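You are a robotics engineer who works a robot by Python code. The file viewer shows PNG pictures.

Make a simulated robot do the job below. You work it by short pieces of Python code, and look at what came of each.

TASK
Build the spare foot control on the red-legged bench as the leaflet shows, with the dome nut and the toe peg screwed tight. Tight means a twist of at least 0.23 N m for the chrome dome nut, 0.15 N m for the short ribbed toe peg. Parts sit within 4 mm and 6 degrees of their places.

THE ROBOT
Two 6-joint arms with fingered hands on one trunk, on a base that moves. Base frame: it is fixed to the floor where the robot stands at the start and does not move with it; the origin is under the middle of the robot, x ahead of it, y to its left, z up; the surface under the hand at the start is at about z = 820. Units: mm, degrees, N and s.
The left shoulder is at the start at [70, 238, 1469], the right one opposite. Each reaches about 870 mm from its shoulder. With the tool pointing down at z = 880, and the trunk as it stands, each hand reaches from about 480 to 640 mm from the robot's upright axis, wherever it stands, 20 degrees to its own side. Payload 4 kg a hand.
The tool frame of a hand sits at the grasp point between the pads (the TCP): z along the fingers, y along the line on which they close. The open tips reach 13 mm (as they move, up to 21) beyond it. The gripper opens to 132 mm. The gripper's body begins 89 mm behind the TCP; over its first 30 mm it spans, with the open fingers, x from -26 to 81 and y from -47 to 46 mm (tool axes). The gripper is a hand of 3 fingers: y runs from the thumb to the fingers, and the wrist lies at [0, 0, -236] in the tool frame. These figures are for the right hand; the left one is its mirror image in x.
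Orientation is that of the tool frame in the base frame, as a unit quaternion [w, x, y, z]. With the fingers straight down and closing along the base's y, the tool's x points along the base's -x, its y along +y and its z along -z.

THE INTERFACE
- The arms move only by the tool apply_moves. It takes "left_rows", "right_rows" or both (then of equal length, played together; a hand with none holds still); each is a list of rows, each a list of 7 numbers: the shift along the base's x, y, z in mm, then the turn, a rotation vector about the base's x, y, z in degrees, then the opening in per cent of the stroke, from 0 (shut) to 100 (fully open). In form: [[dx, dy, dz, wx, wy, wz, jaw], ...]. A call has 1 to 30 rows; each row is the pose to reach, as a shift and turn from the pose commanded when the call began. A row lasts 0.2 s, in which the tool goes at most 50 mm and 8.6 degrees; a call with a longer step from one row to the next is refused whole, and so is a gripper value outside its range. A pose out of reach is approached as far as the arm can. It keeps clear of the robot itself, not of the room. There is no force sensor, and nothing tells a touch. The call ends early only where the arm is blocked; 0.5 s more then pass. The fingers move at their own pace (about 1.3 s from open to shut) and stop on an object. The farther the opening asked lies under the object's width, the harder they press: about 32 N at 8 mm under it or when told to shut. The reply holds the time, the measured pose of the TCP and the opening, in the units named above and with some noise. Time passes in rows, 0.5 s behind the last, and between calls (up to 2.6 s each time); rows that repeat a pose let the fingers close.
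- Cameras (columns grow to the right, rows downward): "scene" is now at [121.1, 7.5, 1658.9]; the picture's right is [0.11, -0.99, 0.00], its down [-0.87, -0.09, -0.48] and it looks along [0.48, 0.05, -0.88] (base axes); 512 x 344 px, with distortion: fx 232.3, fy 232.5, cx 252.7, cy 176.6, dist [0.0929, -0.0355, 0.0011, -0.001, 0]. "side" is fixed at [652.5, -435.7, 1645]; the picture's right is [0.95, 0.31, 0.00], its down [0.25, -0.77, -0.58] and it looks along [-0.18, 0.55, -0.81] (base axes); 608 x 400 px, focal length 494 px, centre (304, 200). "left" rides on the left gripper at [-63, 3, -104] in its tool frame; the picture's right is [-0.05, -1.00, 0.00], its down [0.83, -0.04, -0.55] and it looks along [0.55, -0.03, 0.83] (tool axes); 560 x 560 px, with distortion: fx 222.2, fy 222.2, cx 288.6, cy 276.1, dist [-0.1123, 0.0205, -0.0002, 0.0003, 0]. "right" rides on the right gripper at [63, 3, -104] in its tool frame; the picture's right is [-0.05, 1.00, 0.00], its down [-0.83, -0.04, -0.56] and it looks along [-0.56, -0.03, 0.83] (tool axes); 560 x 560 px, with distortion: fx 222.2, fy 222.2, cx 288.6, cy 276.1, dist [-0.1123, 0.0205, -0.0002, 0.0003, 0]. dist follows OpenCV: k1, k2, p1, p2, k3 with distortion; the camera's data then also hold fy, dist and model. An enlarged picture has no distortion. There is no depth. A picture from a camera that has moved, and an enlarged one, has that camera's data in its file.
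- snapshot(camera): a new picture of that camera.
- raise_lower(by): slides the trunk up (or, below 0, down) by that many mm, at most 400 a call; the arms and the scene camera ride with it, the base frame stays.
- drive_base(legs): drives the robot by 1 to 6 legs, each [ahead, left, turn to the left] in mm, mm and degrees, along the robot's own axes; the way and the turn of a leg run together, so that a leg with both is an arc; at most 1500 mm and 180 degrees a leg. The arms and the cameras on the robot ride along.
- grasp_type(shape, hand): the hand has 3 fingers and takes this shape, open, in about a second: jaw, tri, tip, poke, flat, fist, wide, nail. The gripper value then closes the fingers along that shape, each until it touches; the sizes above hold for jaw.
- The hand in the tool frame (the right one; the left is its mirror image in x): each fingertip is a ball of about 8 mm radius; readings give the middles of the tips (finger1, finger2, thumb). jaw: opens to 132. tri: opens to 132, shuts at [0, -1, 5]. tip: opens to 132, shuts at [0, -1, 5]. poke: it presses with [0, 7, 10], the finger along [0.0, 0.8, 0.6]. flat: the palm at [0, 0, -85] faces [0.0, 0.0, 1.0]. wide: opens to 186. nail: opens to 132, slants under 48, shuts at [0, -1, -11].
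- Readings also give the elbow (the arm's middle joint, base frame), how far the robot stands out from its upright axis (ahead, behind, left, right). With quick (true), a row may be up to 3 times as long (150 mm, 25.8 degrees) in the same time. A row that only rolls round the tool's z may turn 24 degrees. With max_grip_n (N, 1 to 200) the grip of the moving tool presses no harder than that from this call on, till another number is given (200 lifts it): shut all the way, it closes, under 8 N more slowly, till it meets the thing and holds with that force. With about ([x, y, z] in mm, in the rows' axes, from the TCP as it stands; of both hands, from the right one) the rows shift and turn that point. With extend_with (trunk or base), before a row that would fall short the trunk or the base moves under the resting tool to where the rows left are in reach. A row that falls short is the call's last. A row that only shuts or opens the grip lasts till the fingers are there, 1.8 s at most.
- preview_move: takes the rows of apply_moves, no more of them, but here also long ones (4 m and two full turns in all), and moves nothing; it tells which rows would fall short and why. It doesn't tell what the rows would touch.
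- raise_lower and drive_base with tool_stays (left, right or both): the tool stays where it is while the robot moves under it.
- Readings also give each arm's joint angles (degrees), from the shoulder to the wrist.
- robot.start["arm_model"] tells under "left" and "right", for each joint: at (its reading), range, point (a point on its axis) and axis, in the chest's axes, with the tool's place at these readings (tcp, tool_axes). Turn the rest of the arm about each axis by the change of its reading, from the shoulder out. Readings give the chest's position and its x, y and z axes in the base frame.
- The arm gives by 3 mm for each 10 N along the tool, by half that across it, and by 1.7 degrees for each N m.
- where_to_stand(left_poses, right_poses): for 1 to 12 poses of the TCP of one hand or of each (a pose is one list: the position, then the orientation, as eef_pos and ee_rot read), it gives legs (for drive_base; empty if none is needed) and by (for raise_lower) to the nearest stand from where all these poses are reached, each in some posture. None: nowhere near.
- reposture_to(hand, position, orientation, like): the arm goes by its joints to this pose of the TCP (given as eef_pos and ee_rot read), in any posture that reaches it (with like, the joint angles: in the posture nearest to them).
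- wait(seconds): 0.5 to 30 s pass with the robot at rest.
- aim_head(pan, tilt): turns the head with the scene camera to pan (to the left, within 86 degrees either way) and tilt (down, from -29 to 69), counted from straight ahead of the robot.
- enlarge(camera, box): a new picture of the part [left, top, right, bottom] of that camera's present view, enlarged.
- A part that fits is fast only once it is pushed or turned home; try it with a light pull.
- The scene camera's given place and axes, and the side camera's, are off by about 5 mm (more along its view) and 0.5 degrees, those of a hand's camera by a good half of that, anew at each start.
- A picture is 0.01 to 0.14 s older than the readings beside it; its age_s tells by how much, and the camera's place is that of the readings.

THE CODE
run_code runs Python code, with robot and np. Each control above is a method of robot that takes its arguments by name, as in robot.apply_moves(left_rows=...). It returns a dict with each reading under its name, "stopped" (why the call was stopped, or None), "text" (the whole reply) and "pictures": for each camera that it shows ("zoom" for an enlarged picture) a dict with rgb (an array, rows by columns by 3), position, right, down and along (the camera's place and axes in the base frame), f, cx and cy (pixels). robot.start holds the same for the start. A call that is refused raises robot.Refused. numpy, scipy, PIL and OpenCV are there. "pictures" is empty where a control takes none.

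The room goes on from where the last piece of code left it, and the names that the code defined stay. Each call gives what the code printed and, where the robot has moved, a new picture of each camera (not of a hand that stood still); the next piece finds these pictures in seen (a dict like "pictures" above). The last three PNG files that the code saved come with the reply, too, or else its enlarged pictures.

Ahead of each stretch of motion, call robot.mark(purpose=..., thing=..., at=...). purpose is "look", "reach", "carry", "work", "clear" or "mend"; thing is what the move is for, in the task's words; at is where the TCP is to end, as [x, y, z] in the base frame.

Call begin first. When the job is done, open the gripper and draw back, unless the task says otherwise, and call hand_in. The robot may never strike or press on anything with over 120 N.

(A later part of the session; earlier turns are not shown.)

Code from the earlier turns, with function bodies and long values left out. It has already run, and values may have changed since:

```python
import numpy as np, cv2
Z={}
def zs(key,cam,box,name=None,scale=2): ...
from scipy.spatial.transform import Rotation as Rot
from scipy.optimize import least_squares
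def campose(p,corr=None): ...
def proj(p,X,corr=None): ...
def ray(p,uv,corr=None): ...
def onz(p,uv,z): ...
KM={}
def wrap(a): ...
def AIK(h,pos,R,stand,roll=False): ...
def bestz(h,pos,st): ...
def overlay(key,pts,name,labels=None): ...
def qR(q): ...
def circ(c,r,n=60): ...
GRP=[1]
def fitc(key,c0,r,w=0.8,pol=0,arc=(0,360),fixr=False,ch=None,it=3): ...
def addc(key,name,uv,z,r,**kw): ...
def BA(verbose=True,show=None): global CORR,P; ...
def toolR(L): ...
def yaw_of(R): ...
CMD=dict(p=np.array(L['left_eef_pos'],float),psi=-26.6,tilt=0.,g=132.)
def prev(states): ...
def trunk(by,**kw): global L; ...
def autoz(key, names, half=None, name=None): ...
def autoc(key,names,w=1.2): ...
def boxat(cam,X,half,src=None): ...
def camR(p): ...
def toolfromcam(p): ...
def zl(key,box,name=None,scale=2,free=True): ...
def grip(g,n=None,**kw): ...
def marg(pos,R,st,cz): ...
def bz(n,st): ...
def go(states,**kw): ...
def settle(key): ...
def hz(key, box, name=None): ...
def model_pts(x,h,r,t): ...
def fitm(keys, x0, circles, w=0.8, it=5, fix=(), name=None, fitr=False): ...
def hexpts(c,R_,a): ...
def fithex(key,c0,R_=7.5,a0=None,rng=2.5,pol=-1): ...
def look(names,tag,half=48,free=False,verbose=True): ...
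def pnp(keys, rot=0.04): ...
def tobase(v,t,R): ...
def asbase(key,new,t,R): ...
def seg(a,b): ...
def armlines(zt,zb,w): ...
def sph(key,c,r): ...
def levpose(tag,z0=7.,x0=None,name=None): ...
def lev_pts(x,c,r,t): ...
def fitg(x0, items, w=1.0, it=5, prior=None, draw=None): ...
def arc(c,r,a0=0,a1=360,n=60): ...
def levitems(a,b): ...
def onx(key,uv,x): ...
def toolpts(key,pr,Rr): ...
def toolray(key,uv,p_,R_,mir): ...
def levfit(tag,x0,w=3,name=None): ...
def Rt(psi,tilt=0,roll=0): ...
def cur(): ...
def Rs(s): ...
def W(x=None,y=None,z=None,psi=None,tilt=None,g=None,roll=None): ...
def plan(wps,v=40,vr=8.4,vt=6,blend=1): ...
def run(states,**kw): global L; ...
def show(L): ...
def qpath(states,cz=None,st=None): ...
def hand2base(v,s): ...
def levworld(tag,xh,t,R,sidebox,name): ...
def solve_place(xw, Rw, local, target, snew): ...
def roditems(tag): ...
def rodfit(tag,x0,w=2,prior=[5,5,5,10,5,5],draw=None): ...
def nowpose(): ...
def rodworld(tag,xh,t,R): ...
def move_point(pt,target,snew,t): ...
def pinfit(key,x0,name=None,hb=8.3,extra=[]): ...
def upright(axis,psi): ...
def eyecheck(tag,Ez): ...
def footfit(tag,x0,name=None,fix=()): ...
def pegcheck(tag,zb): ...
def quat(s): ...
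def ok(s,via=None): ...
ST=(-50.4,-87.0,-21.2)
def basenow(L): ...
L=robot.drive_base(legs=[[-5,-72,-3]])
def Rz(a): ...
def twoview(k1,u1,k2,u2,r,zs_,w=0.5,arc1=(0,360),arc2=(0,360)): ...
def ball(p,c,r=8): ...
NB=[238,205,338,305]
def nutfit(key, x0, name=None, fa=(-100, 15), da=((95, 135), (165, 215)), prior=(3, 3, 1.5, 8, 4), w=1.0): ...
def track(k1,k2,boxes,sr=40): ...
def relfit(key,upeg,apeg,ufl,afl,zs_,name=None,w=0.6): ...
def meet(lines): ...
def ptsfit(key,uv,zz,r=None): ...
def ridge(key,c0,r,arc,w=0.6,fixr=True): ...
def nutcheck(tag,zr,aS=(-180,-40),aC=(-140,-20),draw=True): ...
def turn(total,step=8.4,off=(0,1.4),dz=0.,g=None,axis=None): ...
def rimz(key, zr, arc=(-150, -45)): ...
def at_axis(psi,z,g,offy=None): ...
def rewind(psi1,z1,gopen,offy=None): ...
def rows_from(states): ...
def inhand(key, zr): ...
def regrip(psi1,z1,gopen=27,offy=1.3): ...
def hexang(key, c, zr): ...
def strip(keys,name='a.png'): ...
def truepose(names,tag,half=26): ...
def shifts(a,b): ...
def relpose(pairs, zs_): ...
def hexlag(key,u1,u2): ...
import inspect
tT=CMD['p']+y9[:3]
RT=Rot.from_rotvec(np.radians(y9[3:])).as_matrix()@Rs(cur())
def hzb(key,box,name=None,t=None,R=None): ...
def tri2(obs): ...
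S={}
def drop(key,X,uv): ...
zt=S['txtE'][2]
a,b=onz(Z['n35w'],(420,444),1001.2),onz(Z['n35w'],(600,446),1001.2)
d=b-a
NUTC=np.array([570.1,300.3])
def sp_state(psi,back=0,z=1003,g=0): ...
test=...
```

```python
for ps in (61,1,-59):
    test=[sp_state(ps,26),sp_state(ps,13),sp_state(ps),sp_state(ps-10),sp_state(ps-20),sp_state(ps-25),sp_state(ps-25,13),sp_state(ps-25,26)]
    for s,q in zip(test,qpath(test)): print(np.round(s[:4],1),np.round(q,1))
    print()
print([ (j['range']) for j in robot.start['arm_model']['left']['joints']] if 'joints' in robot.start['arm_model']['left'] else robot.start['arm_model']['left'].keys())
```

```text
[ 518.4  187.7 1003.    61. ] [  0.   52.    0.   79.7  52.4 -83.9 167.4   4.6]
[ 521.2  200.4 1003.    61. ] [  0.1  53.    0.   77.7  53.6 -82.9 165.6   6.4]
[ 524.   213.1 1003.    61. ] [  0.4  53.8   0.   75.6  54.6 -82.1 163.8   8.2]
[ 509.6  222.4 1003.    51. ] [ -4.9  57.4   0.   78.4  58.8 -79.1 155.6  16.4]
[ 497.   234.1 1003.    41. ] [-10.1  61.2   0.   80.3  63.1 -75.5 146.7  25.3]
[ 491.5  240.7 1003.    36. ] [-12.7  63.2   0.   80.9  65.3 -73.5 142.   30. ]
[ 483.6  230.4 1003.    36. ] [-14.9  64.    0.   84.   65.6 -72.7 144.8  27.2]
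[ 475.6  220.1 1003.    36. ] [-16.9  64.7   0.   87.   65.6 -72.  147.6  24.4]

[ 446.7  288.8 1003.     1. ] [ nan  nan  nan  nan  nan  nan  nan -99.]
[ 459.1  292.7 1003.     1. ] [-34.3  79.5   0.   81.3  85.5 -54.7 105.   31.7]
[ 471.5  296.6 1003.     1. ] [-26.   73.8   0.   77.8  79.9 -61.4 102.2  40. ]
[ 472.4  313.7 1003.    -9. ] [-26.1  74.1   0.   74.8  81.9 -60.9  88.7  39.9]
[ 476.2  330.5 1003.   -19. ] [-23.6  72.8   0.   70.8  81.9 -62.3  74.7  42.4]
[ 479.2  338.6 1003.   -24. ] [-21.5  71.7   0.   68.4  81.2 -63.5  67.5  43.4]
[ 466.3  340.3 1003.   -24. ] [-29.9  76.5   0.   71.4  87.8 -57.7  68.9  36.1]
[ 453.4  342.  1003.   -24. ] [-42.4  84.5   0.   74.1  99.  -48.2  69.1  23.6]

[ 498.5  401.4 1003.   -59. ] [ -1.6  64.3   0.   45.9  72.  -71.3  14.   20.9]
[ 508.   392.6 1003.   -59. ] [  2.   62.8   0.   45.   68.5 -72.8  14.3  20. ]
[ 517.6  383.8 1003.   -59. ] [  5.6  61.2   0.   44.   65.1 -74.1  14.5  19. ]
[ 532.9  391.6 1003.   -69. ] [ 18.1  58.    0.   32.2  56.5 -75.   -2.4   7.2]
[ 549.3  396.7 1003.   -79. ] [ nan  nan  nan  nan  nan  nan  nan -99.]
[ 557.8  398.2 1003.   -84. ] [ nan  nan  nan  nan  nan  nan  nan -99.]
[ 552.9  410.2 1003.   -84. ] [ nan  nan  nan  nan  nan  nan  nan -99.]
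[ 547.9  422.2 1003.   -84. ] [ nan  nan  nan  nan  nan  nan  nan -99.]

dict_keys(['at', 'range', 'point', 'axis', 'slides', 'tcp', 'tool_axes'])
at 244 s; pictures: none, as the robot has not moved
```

```python
g0=[np.array([436,310,845,-96,0,27,0.]),np.array([436,310,900,-96,0,27,0.])]
for cz in (1489,1460,1430,1400,1360):
    test=g0+[sp_state(1,26),sp_state(1),sp_state(-24),sp_state(-24,26),sp_state(-59,26),sp_state(-59),sp_state(-84),sp_state(-84,26)]
    q=qpath(test,cz=cz); print(cz); print(np.round(q[:,[0,1,3,4,5,7]].T,0))
```

```text
1489
[[ -4. -16.  nan -26. -21. -41.  -1.   6.  nan  nan]
 [ 45.  55.  nan  73.  71.  84.  64.  61.  nan  nan]
 [ 47.  64.  nan  78.  68.  74.  46.  44.  nan  nan]
 [ 57.  64.  nan  80.  81.  98.  72.  65.  nan  nan]
 [-58. -60.  nan -62. -64. -49. -71. -74.  nan  nan]
 [ 22.  39. -99.  40.  43.  25.  21.  19. -99. -99.]]
1460
[[-11. -22.  nan  nan -36.  nan  -9.   0.  nan  nan]
 [ 50.  61.  nan  nan  85.  nan  70.  66.  nan  nan]
 [ 57.  70.  nan  nan  73.  nan  52.  50.  nan  nan]
 [ 60.  70.  nan  nan  97.  nan  79.  71.  nan  nan]
 [-60. -60.  nan  nan -55.  nan -71. -75.  nan  nan]
 [ 32.  44. -99. -99.  30. -99.  27.  25. -99. -99.]]
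1430
[[-17. -30.  nan  nan  nan  nan -19.  -6.  27.  33.]
 [ 55.  69.  nan  nan  nan  nan  78.  72.  60.  61.]
 [ 65.  76.  nan  nan  nan  nan  57.  55.  30.  21.]
 [ 65.  78.  nan  nan  nan  nan  90.  78.  51.  48.]
 [-60. -56.  nan  nan  nan  nan -68. -75. -82. -80.]
 [ 40.  36. -99. -99. -99. -99.  32.  30.   5.  -4.]]
1400
[[-23. -49.  nan  nan  nan  nan  nan -15.  23.  25.]
 [ 62.  88.  nan  nan  nan  nan  nan  80.  64.  65.]
 [ 71.  81.  nan  nan  nan  nan  nan  59.  38.  32.]
 [ 71.  97.  nan  nan  nan  nan  nan  89.  56.  55.]
 [-59. -42.  nan  nan  nan  nan  nan -72. -85. -84.]
 [ 43.  17. -99. -99. -99. -99. -99.  34.  13.   7.]]
1360
[[-36.  nan  nan  nan  nan  nan  nan  nan  19.  20.]
 [ 75.  nan  nan  nan  nan  nan  nan  nan  68.  69.]
 [ 79.  nan  nan  nan  nan  nan  nan  nan  44.  39.]
 [ 83.  nan  nan  nan  nan  nan  nan  nan  61.  62.]
 [-52.  nan  nan  nan  nan  nan  nan  nan -89. -88.]
 [ 30. -99. -99. -99. -99. -99. -99. -99.  19.  14.]]
at 244 s; pictures: none, as the robot has not moved
```

```python
print(KM['left']['rg'].T)
toe=[np.array([464,33,868,50,0,36,0.]),np.array([464,33,960,50,0,36,0.]),np.array([557.6,166,935,50,0,0,0.]),np.array([557.6,166,915,50,0,0,0.])]
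print(np.round(qpath(toe),0))
def sc(q): 
    if np.isnan(q).any(): return -99
    return min((q[:,1]+9).min()*1.5,(82-q[:,1]).min()*1.5,(q[:,3]-22).min())
res=[]
for ps in (1,-59):
    test=g0+[sp_state(ps,24),sp_state(ps),sp_state(ps-32),sp_state(ps-32,24)]
    for fw in range(-90,91,15):
        for lf in (0,):
            for dth in (-8,0,8):
                o=Rz(ST[2])@np.array([fw,lf,0]); st=(ST[0]+o[0],ST[1]+o[1],ST[2]+dth)
                for cz in (1489,1460,1430,1400):
                    res.append((min(sc(qpath(test,cz=cz,st=st)),sc(qpath(toe,cz=cz,st=st))),ps,fw,lf,dth,cz))
res.sort(reverse=True)
for ps in (1,-59): print([tuple(np.round(r,1)) for r in res if r[1]==ps][:8])
```

```text
[[ -66.  -23.    0.    2. -164. -115. -172.]
 [ 170.  147.    0.  144.  164.  115.  172.]]
[[  3.  21.   0.  74.  22. -79. 159.  13.]
 [  1.  28.   0.  93.  28. -93. 166.   6.]
 [ 16.  38.   0.  57.  37. -79. 145.  27.]
 [ 18.  36.   0.  51.  35. -76. 142.  26.]]
[(np.float64(27.7), np.float64(1.0), np.float64(0.0), np.float64(0.0), np.float64(8.0), np.float64(1460.0)), (np.float64(26.4), np.float64(1.0), np.float64(30.0), np.float64(0.0), np.float64(8.0), np.float64(1489.0)), (np.float64(26.4), np.float64(1.0), np.float64(-15.0), np.float64(0.0), np.float64(8.0), np.float64(1430.0)), (np.float64(25.7), np.float64(1.0), np.float64(-30.0), np.float64(0.0), np.float64(8.0), np.float64(1400.0)), (np.float64(25.0), np.float64(1.0), np.float64(-45.0), np.float64(0.0), np.float64(8.0), np.float64(1400.0)), (np.float64(23.9), np.float64(1.0), np.float64(-30.0), np.float64(0.0), np.float64(8.0), np.float64(1430.0)), (np.float64(23.9), np.float64(1.0), np.float64(15.0), np.float64(0.0), np.float64(8.0), np.float64(1489.0)), (np.float64(22.4), np.float64(1.0), np.float64(15.0), np.float64(0.0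), np.float64(8.0), np.float64(1460.0))]
[(np.float64(9.7), np.float64(-59.0), np.float64(45.0), np.float64(0.0), np.float64(8.0), np.float64(1400.0)), (np.float64(9.1), np.float64(-59.0), np.float64(90.0), np.float64(0.0), np.float64(8.0), np.float64(1460.0)), (np.float64(7.4), np.float64(-59.0), np.float64(60.0), np.float64(0.0), np.float64(8.0), np.float64(1430.0)), (np.float64(5.7), np.float64(-59.0), np.float64(75.0), np.float64(0.0), np.float64(8.0), np.float64(1430.0)), (np.float64(2.4), np.float64(-59.0), np.float64(75.0), np.float64(0.0), np.float64(8.0), np.float64(1460.0)), (np.float64(1.7), np.float64(-59.0), np.float64(30.0), np.float64(0.0), np.float64(8.0), np.float64(1400.0)), (np.float64(-0.1), np.float64(-59.0), np.float64(60.0), np.float64(0.0), np.float64(8.0), np.float64(1400.0)), (np.float64(-1.5), np.float64(-59.0), np.float64(45.0), np.float64(0.0), np.float64(8.0), np.float64(1430.0))]
at 244 s; pictures: none, as the robot has not moved
```

```python
st7=(ST[0],ST[1],ST[2]+7)
test=g0+[sp_state(1,30),sp_state(1),sp_state(-31),sp_state(-31,26)]+toe
print(np.round(qpath(test,st=st7),0))
robot.mark(purpose='clear',thing='dome nut',at=[571,301,1042])
s=cur(); s[2]=1001; s1=s.copy(); s1[2]=1005; s2=s1.copy(); s2[5]=27
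run([s,s1,s2,s2])
ya=truepose(['bNR','bNL','bhole'],'t10'); hz('n36',NB,'a.png')
```

```text
[[  8.  39.   0.  43.  45. -62. -19.  18.]
 [ -1.  46.   0.  61.  50. -69. -10.  36.]
 [-11.  61.   0.  83.  62. -76. 102.  39.]
 [ -1.  55.   0.  75.  57. -81.  96.  34.]
 [  6.  56.   0.  62.  57. -80.  53.  35.]
 [ -4.  61.   0.  67.  64. -76.  56.  39.]
 [ 11.  13.   0.  68.  13. -80. 153.  19.]
 [  9.  16.   0.  87.  16. -96. 157.  15.]
 [ 27.  28.   0.  49.  25. -80. 139.  24.]
 [ 29.  27.   0.  42.  24. -76. 138.  17.]]
t 245.5 stop None cmd [ 571.39  300.75 1005.  ] psi -195.0 d [-0.99  1.15  1.1 ] roterr [-0.23  0.03  0.07] w 28.9
  tips [[-12.0, 20.7, 4.3], [12.2, 21.7, 4.7], [-0.3, -23.2, 3.9]] q [18.3, 52.7, 0.0, 47.1, 50.2, -80.5, -113.9] chest z 1488.0
t10 shift [ 0.09  0.89 -1.08] rot [-0.34  0.01  0.05] read [-0.41 -0.02  0.27] res [ 0.01 -0.05  0.   -0.03 -0.02  0.08]
at 245 s; pictures: scene, left, side, c.png, a.png
```

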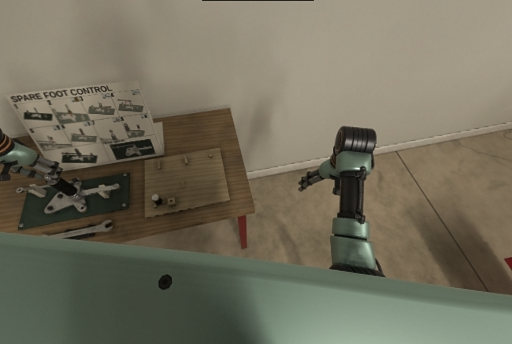

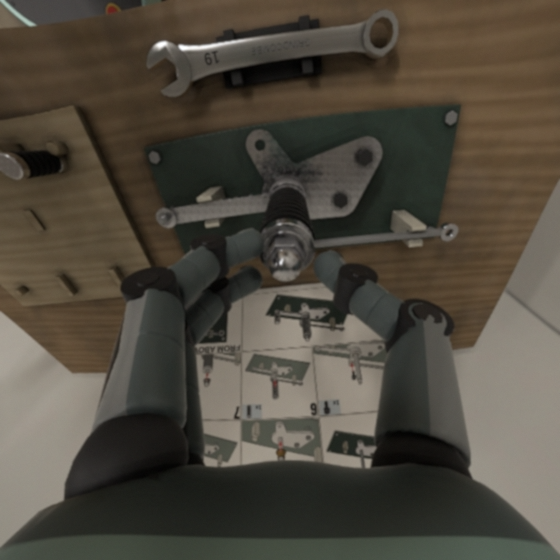

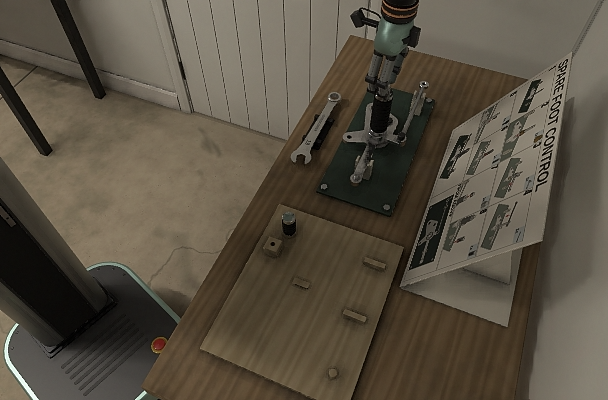

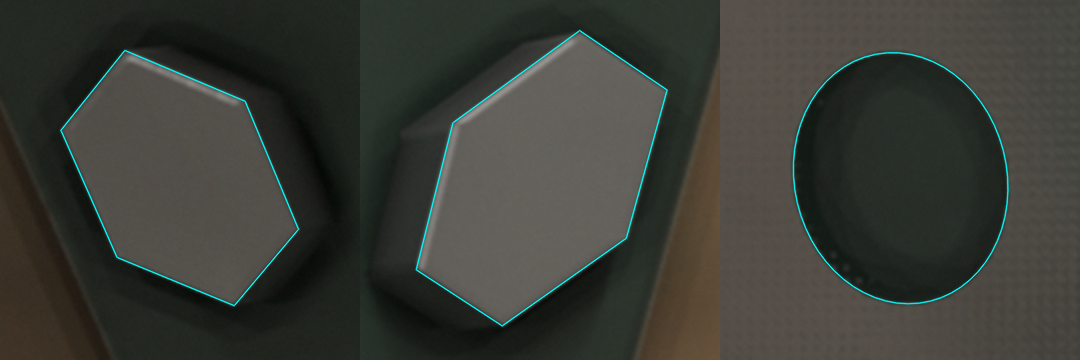

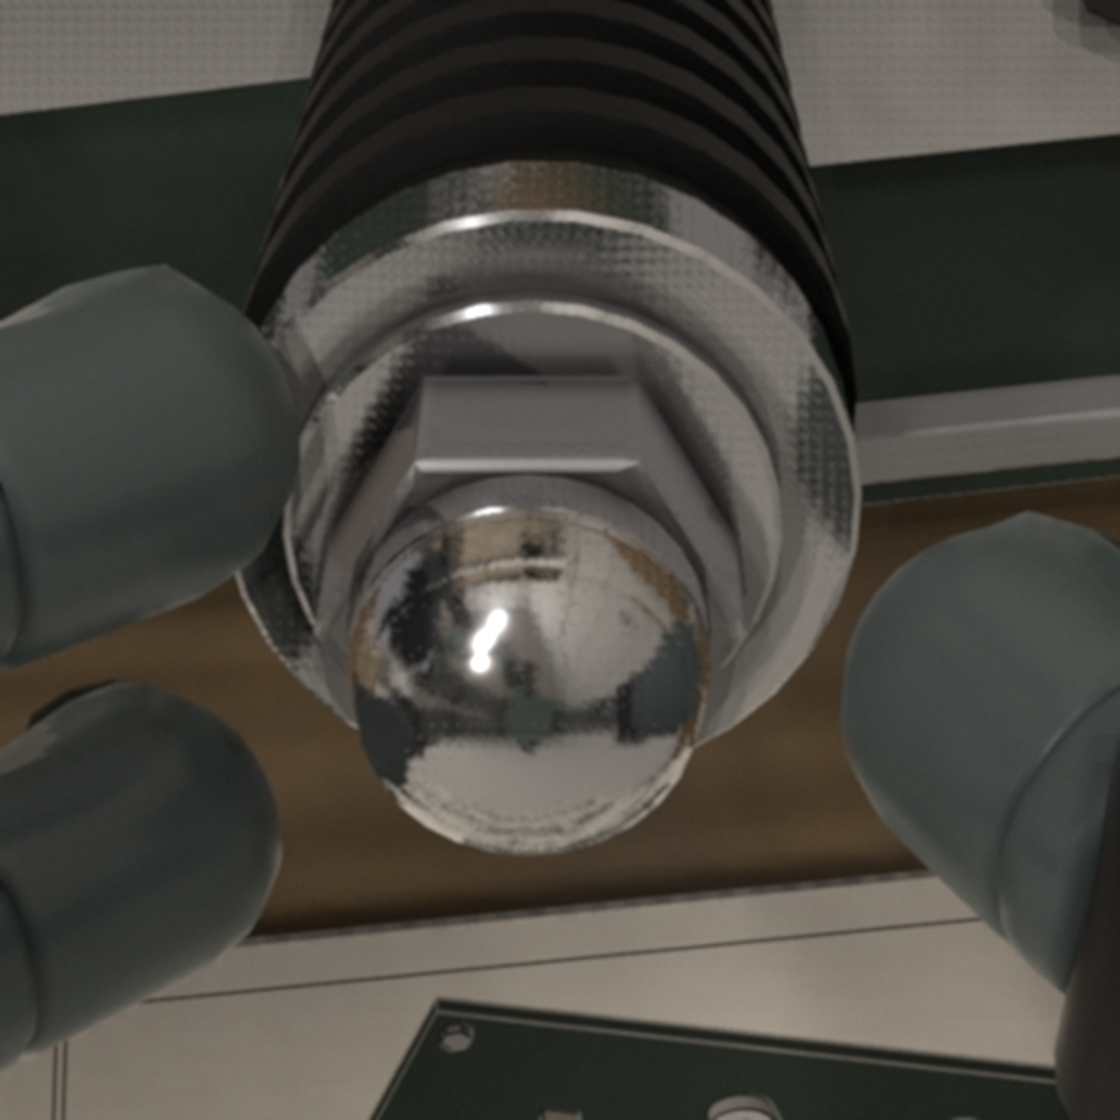

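```python
tA=CMD['p']+ya[:3]; RA_=Rot.from_rotvec(np.radians(ya[3:])).as_matrix()@Rs(cur())
asbase('n36','n36w',tA,RA_)
a,b=onz(Z['n36w'],(415,467),1001.2),onz(Z['n36w'],(638,465),1001.2); d=b-a; n_=np.array([d[1],-d[0],0])/np.linalg.norm(d)
print('edge az',np.degrees(np.arctan2(d[1],d[0]))%60,'len',np.linalg.norm(d),'centre',(a+b)/2+9.5*n_)
print('hex height',drop('n36w',a,(426,378)),drop('n36w',b,(638,378)))
HEX0=np.degrees(np.arctan2(d[1],d[0]))%60
go(plan([W(z=1044)],v=25))
robot.mark(purpose='reach',thing='spanner',at=[436,310,843])
B0=np.array(L['robot x, y, heading']); p_before=np.array(L['left_eef_pos']); R_before=toolR(L)
L=robot.drive_base(legs=[[0,0,7]]); print(L['text'][:900])
```

```text
edge az 18.391622132283956 len 10.60075578414 centre [ 569.87  300.33 1001.2 ]
hex height (np.float64(-10.2), array([425.41, 377.88])) (np.float64(-9.899999999999999), array([633.41, 378.42]))
t 246.5 stop None cmd [ 571.39  300.75 1044.  ] psi -195.0 d [ 1.51  0.05 -0.3 ] roterr [-0.23  0.03  0.07] w 28.8
  tips [[-12.0, 20.7, 4.3], [12.2, 21.7, 4.7], [-0.3, -23.2, 3.9]] q [15.0, 57.1, 0.0, 54.8, 54.7, -84.6, -109.7] chest z 1488.0
t: 248.1
left_eef_pos: [511.6, 378.3, 1043.7]
left_ee_rot: [0.002, 0.998, -0.069, 0.002]
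left_grip_width: 28.8
left_shape: jaw
left_fingertips: [[-12.0, 20.7, 4.3], [12.2, 21.7, 4.7], [-0.3, -23.2, 3.9]]
left_joint angles: [15.0, 57.1, 0.0, 54.7, 54.7, -84.5, -109.8]
left_elbow: [206.4, 287.1, 1332.3]
right_eef_pos: [310.0, -475.1, 1011.1]
right_ee_rot: [-0.001, 0.15, 0.989, 0.0]
right_grip_width: 132.0
right_shape: jaw
right_fingertips: [[12.0, 74.1, 4.7], [-12.1, 73.5, 5.5], [-0.4, -74.9, 4.5]]
right_joint angles: [10.6, -7.9, 0.0, 96.7, -8.1, -107.2, -91.0]
right_elbow: [11.8, -385.9, 1181.6]
trunk travel left (down, up): [-935.0, 5.0]
robot x, y, heading: [-80.5, -149.8, -17.5]
stands out: [508.0, 271.0, 748.0, 296.0]
chest position: [-77.4, -148.6, 1488.5]
chest axes: [[0.9547, -0.2977, -0.0018], [0.2977, 0.9547, -0.0021], [0.0023, 0.0014, 1.0]]
head pan, tilt: [6.1, 61.3]
at 248 s; pictures: scene, right, left, side
```

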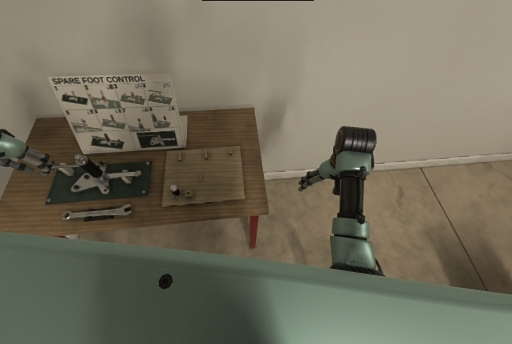

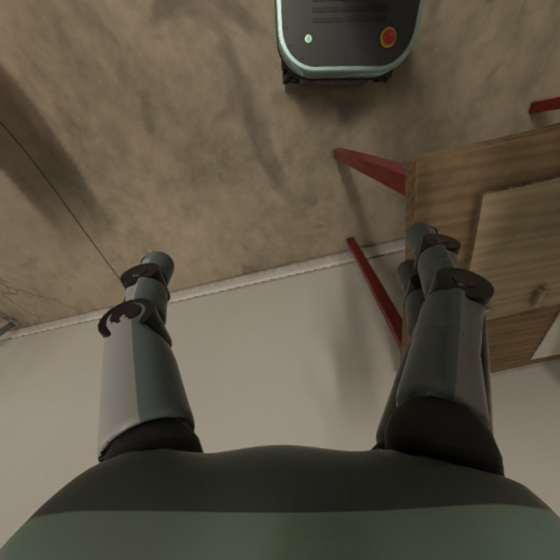

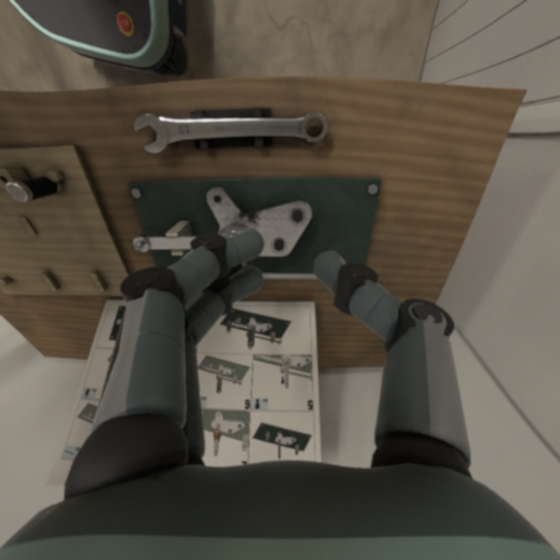

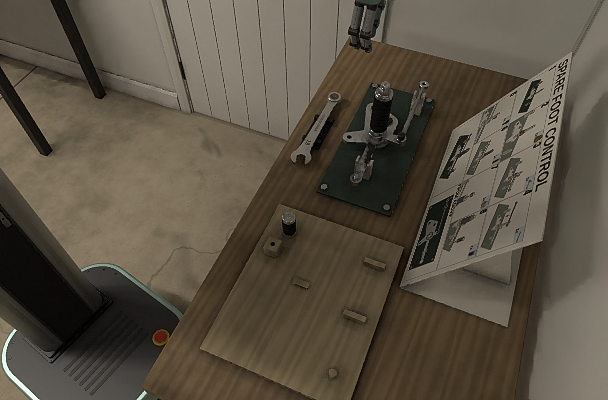

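```python
ST=(-80.8,-150.5,-17.5); CMD.update(p=np.array([510.6,377.8,1044.]),psi=-188.0); GRP[0]+=1
yb=truepose(['bNR','bNL','bFL'],'t11')
sts=plan([W(440,318,925,-112,g=32),W(435.6,309.8,875,-96,g=32),W(z=858)],v=[42,25,12],blend=1.5)
print(len(sts)); print(np.round(qpath(sts[::3]),0))
go(np.vstack([sts]))
yc=None
try: yc=truepose(['bNL','bhole'],'t12')
except Exception as ex: print(ex)
```

```text
t11 shift [ 0.55  2.86 -2.63] rot [-0.9  -0.11  0.19] read [-0.38 -0.05  0.21] res [-0.3  -0.44 -1.17  1.01  1.48 -0.57]
14
[[  14.   57.    0.   55.   55.  -84. -107.   30.]
 [   6.   56.    0.   60.   57.  -79.  -78.   35.]
 [   0.   53.    0.   64.   56.  -75.  -50.   39.]
 [  -2.   49.    0.   64.   53.  -71.  -24.   39.]
 [   4.   41.    0.   51.   46.  -65.  -16.   26.]]
t 251.9 stop None cmd [435.6 309.8 858. ] psi -96.0 d [ 1.6 -1.7 -0.4] roterr [-0.01 -0.16 -0.  ] w 32.4
  tips [[-12.6, 23.5, 5.1], [12.2, 23.5, 5.3], [0.0, -23.8, 3.6]] q [4.5, 40.6, 0.0, 50.2, 45.7, -64.7, -16.0] chest z 1487.5
t12 shift [-0.77 -0.62  1.23] rot [ 0.06 -0.32 -0.77] read [ 0.05 -0.32  0.15] res [ 0.  0.  0. -0.]
at 252 s; pictures: scene, left, side, c.png
```

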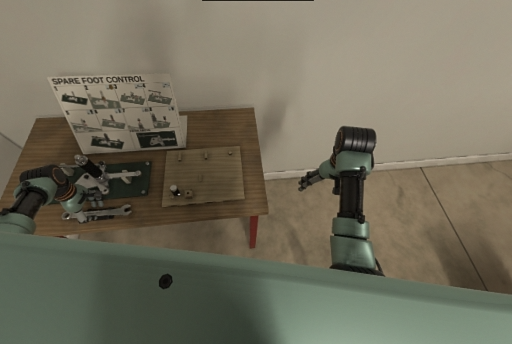

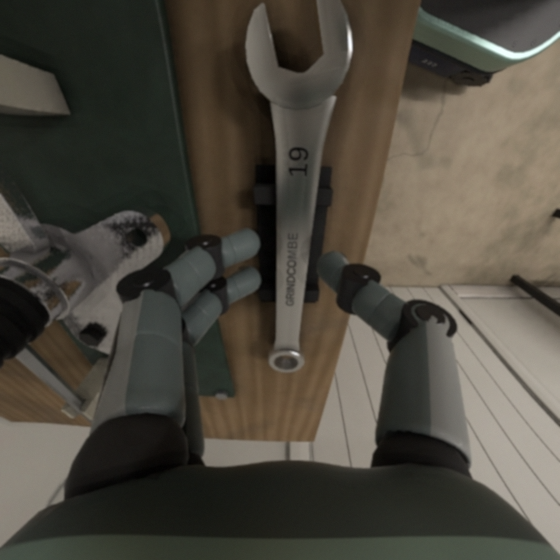

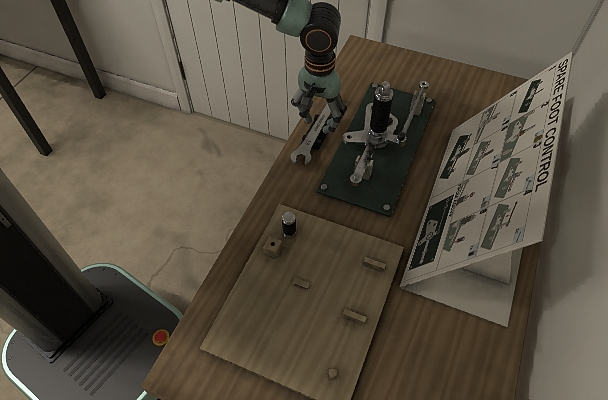

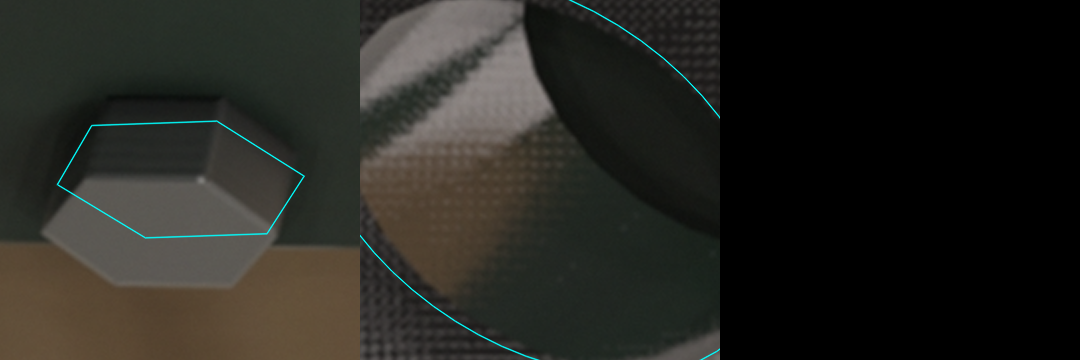

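```python
hz('hO',[235,0,365,130],'a.png'); hz('hM',[235,150,355,320],'b.png'); hz('hR',[205,330,315,410],'c.png')
```

```text
at 252 s; pictures: a.png, b.png, c.png
```

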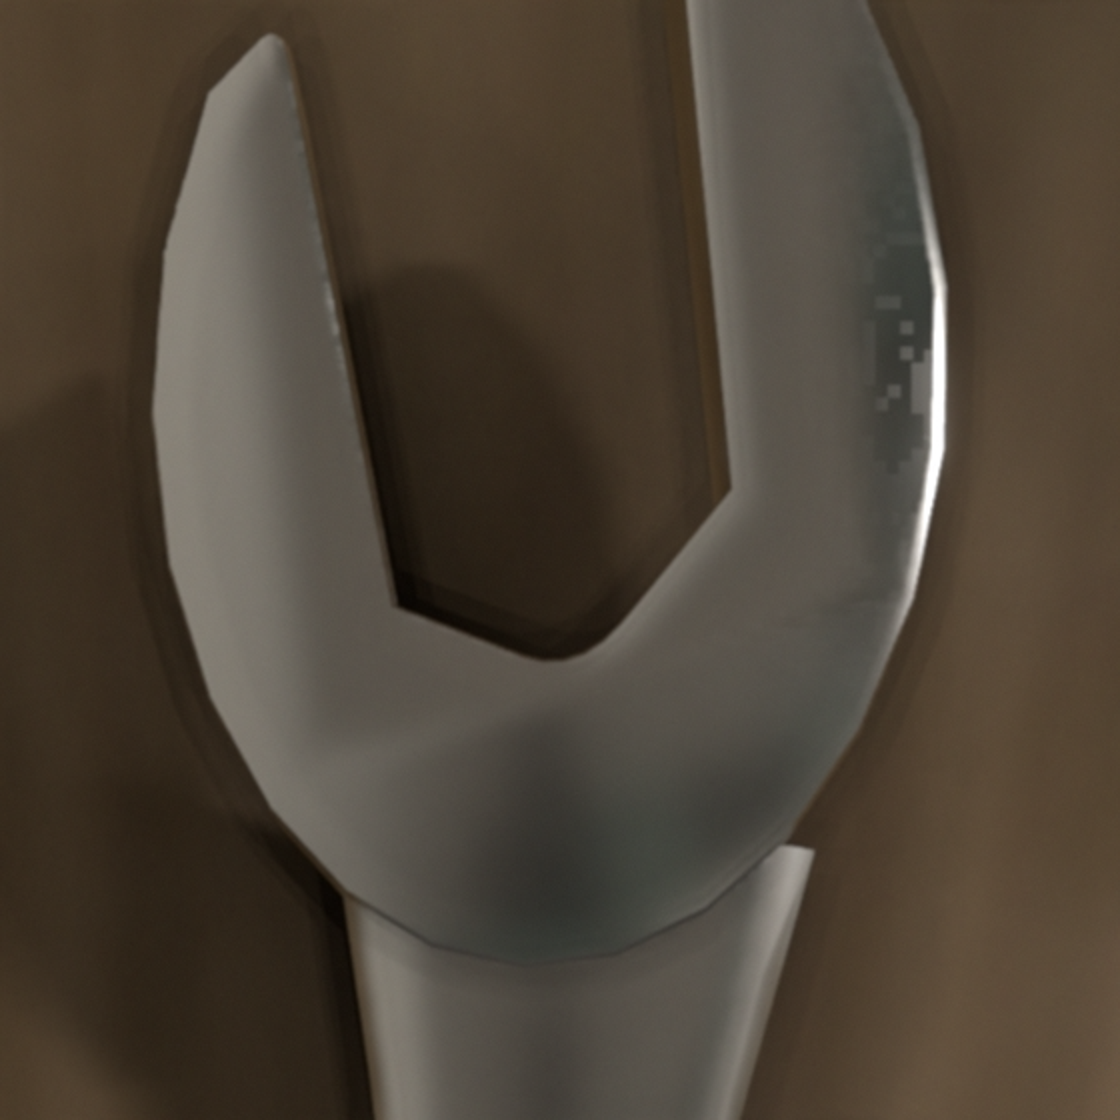

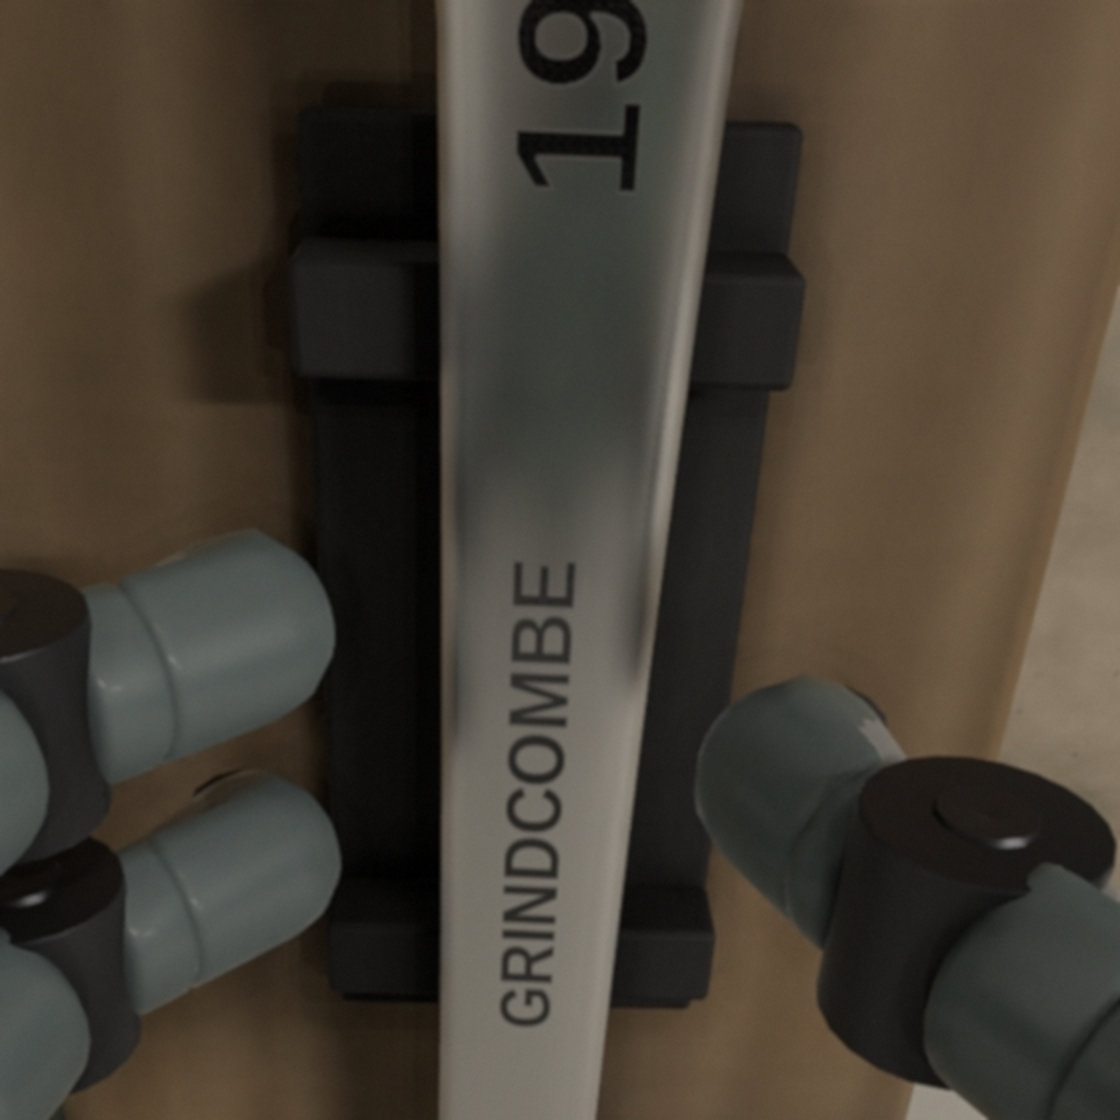

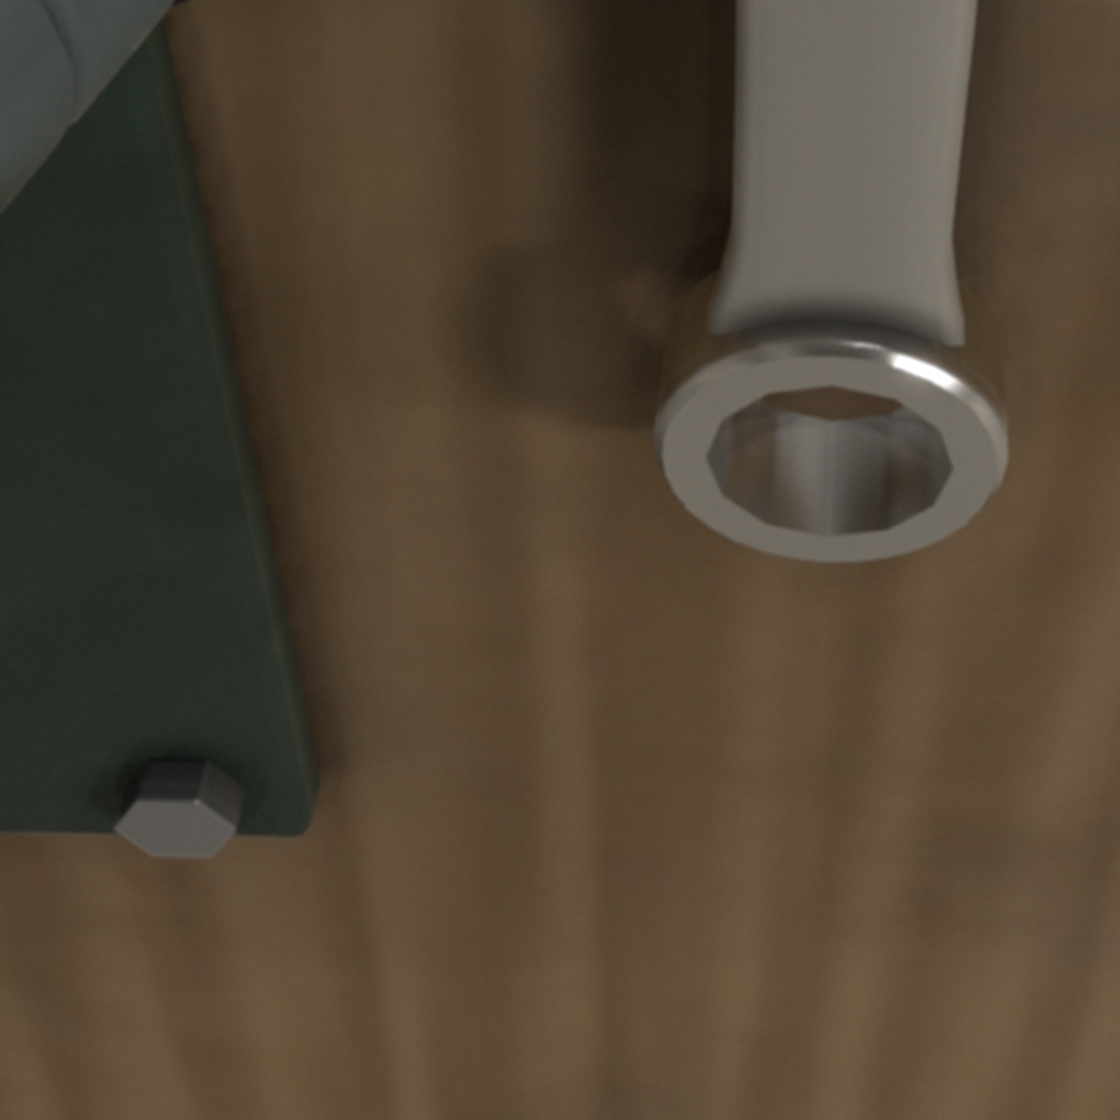

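```python
def posefit(obs,prior=0.15):
    Rr=toolR(L); e=Rot.from_matrix(Rr@Rs(cur()).T).as_rotvec(degrees=True)
    def f(x):
        R=Rot.from_rotvec(np.radians(x[3:])).as_matrix()@Rs(cur()); t=CMD['p']+x[:3]; r=[]
        for k,uv,X in obs:
            asbase(k,'_t',t,R); C,d=ray(Z['_t'],uv); v=X-C; r+=list((v-d*(d@v))/0.25)
        return np.r_[r,(x[3:]-e)/prior]
    s=least_squares(f,np.zeros(6),loss='soft_l1'); print('shift',s.x[:3],'rot',s.x[3:],'res',np.round(np.linalg.norm(s.fun[:-3].reshape(-1,3),axis=1)*.25,2))
    return CMD['p']+s.x[:3],Rot.from_rotvec(np.radians(s.x[3:])).as_matrix()@Rs(cur())
obs=[('hO',(282,36),S['tipF']),('hO',(396,606),S['inF']),('hO',(732,489),S['inN']),('hM',(516,563),S['txtE']),('hM',(575,562),S['txtE2']),('hR',(830,461),S['ring']),('hR',(176,828),P['bNL'])]
tH,RH=posefit(obs)
for k in ('hO','hM','hR'): asbase(k,k+'w',tH,RH)
print(tH)
# two hand views
for n,o in dict(inF=[('spO',(527,705)),('hOw',(396,606))],inN=[('spO',(400,463)),('hOw',(732,489))],txtE=[('spM',(397,532)),('hMw',(516,563))],ring=[('spR',(633,386)),('hRw',(830,461))]).items(): print(n,tri2(o))
for u in [(440,400),(682,400),(440,700),(643,700),(440,1050),(605,1050)]:
    X=onz(Z['hMw'],u,839.5); print(u,X,Rz(96)@(X-tH))
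```

```text
shift [ 1.89 -1.03 -0.91] rot [ 0.08 -0.19  0.11] res [0.06 0.09 0.14 0.28 0.03 0.05 0.16]
[437.49 308.77 857.09]
inF (array([436.92, 219.84, 839.74]), np.float64(0.12826349408933618))
inN (array([417.61, 216.35, 840.01]), np.float64(0.05353028205020651))
txtE (array([436.84, 296.01, 841.32]), np.float64(0.22910133903929142))
ring (array([445.27, 413.22, 844.61]), np.float64(0.16760235269414575))
(440, 400) [442.33 281.82 839.5 ] [ 26.3    7.63 -17.59]
(682, 400) [421.79 282.96 839.5 ] [ 27.32 -12.92 -17.59]
(440, 700) [444.78 310.56 839.5 ] [ -2.54   7.07 -17.59]
(643, 700) [425.24 311.65 839.5 ] [ -1.59 -12.49 -17.59]
(440, 1050) [448.63 355.68 839.5 ] [-47.82   6.18 -17.59]
(605, 1050) [429.79 356.75 839.5 ] [-46.91 -12.67 -17.59]
at 252 s; pictures: none, as the robot has not moved
```

```python
go(plan([W(433.7,311.5,848),W(z=842.9)],v=[10,5],blend=0.5))
s=cur(); s[5]=0
run([s,s],max_grip_n=24)
hz('g1',[215,170,365,340],'a.png'); zs('g1s','side',[280,95,350,170],'b.png')
```

```text
t 252.9 stop None cmd [433.7 311.5 842.9] psi -96.0 d [-0.1  1.7  1.7] roterr [-0.01 -0.16 -0.  ] w 32.4
  tips [[-12.6, 23.5, 5.1], [12.2, 23.5, 5.3], [0.0, -23.8, 3.6]] q [6.8, 39.1, 0.0, 44.9, 45.0, -62.3, -18.9] chest z 1487.5
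t 254.4 stop None cmd [433.7 311.5 842.9] psi -96.0 d [-0.2  2.1  1.7] roterr [-0.01 -0.16 -0.  ] w 16.7
  tips [[-12.4, 15.1, 4.4], [12.2, 14.9, 5.1], [0.8, -15.6, 2.9]] q [6.8, 39.1, 0.0, 44.9, 45.0, -62.3, -18.9] chest z 1487.5
at 254 s; pictures: scene, left, side, a.png, b.png
```

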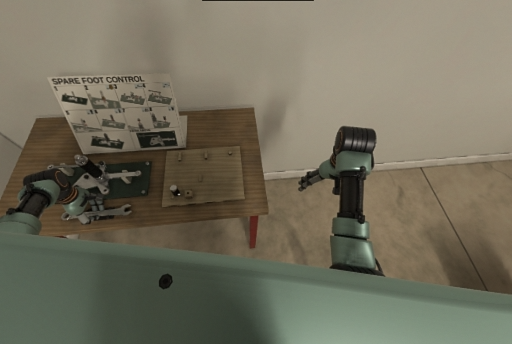

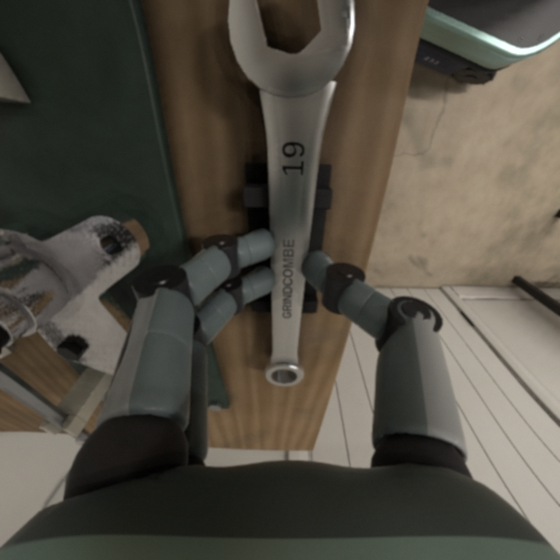

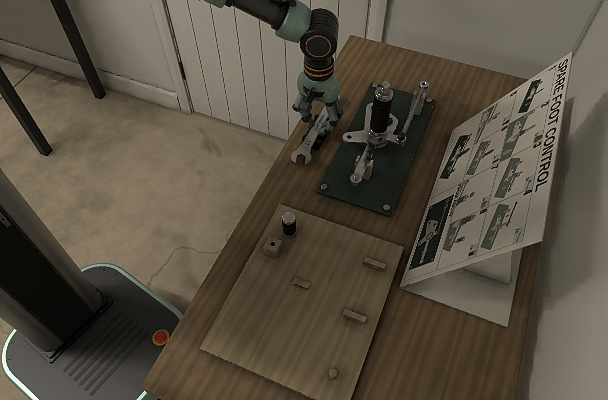

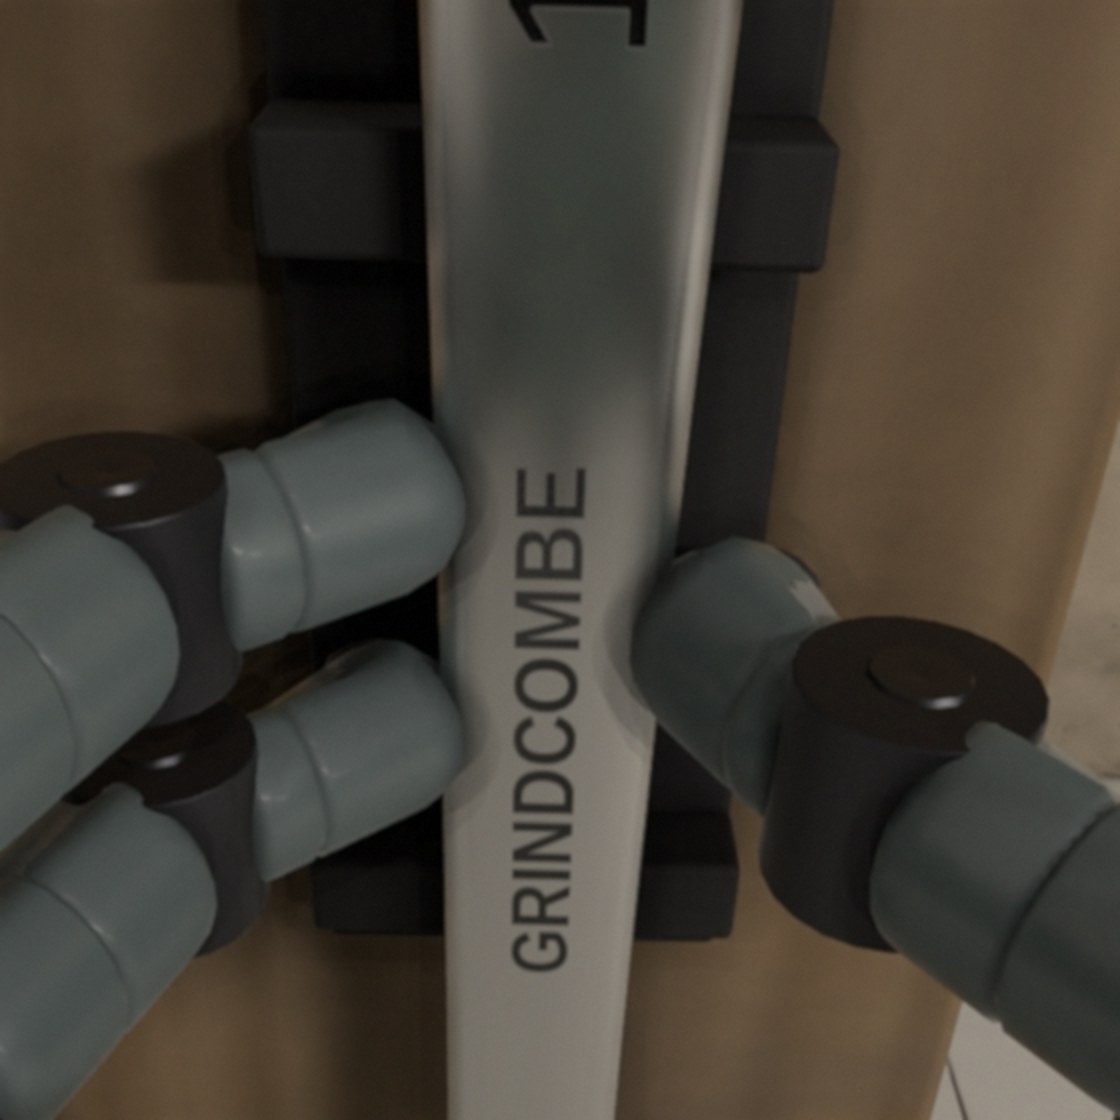

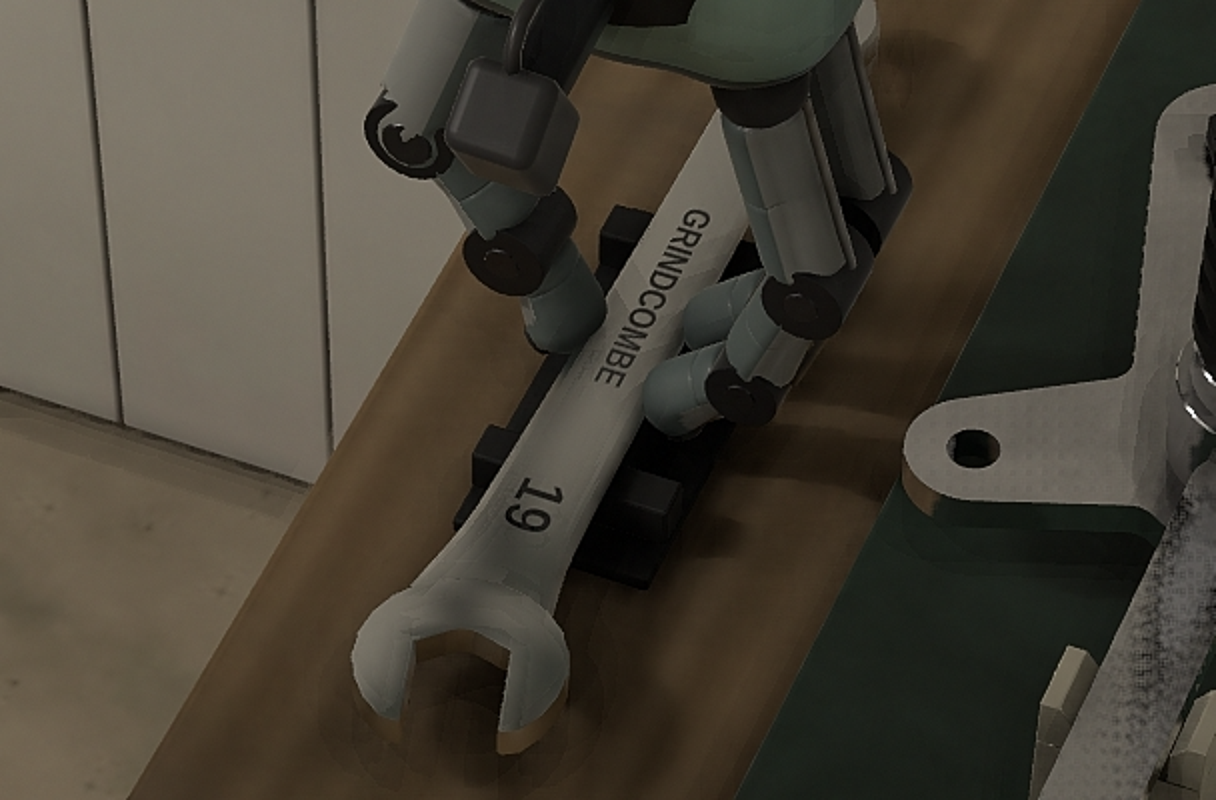

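```python
hz('g1O',[225,0,365,110],'b.png'); hz('g1R',[200,340,310,420],'c.png')
def tipsw(t,R): return [t+R@np.array(v) for v in L['left_fingertips']]
obs=[('g1',(519,470),S['txtE']),('g1',(585,468),S['txtE2'])]
print(Rs(cur()), L['left_eef_pos'])
```

```text
[[ 0.1   0.99  0.  ]
 [ 0.99 -0.1   0.  ]
 [ 0.    0.   -1.  ]] [433.5, 313.6, 844.6]
at 254 s; pictures: b.png, c.png
```

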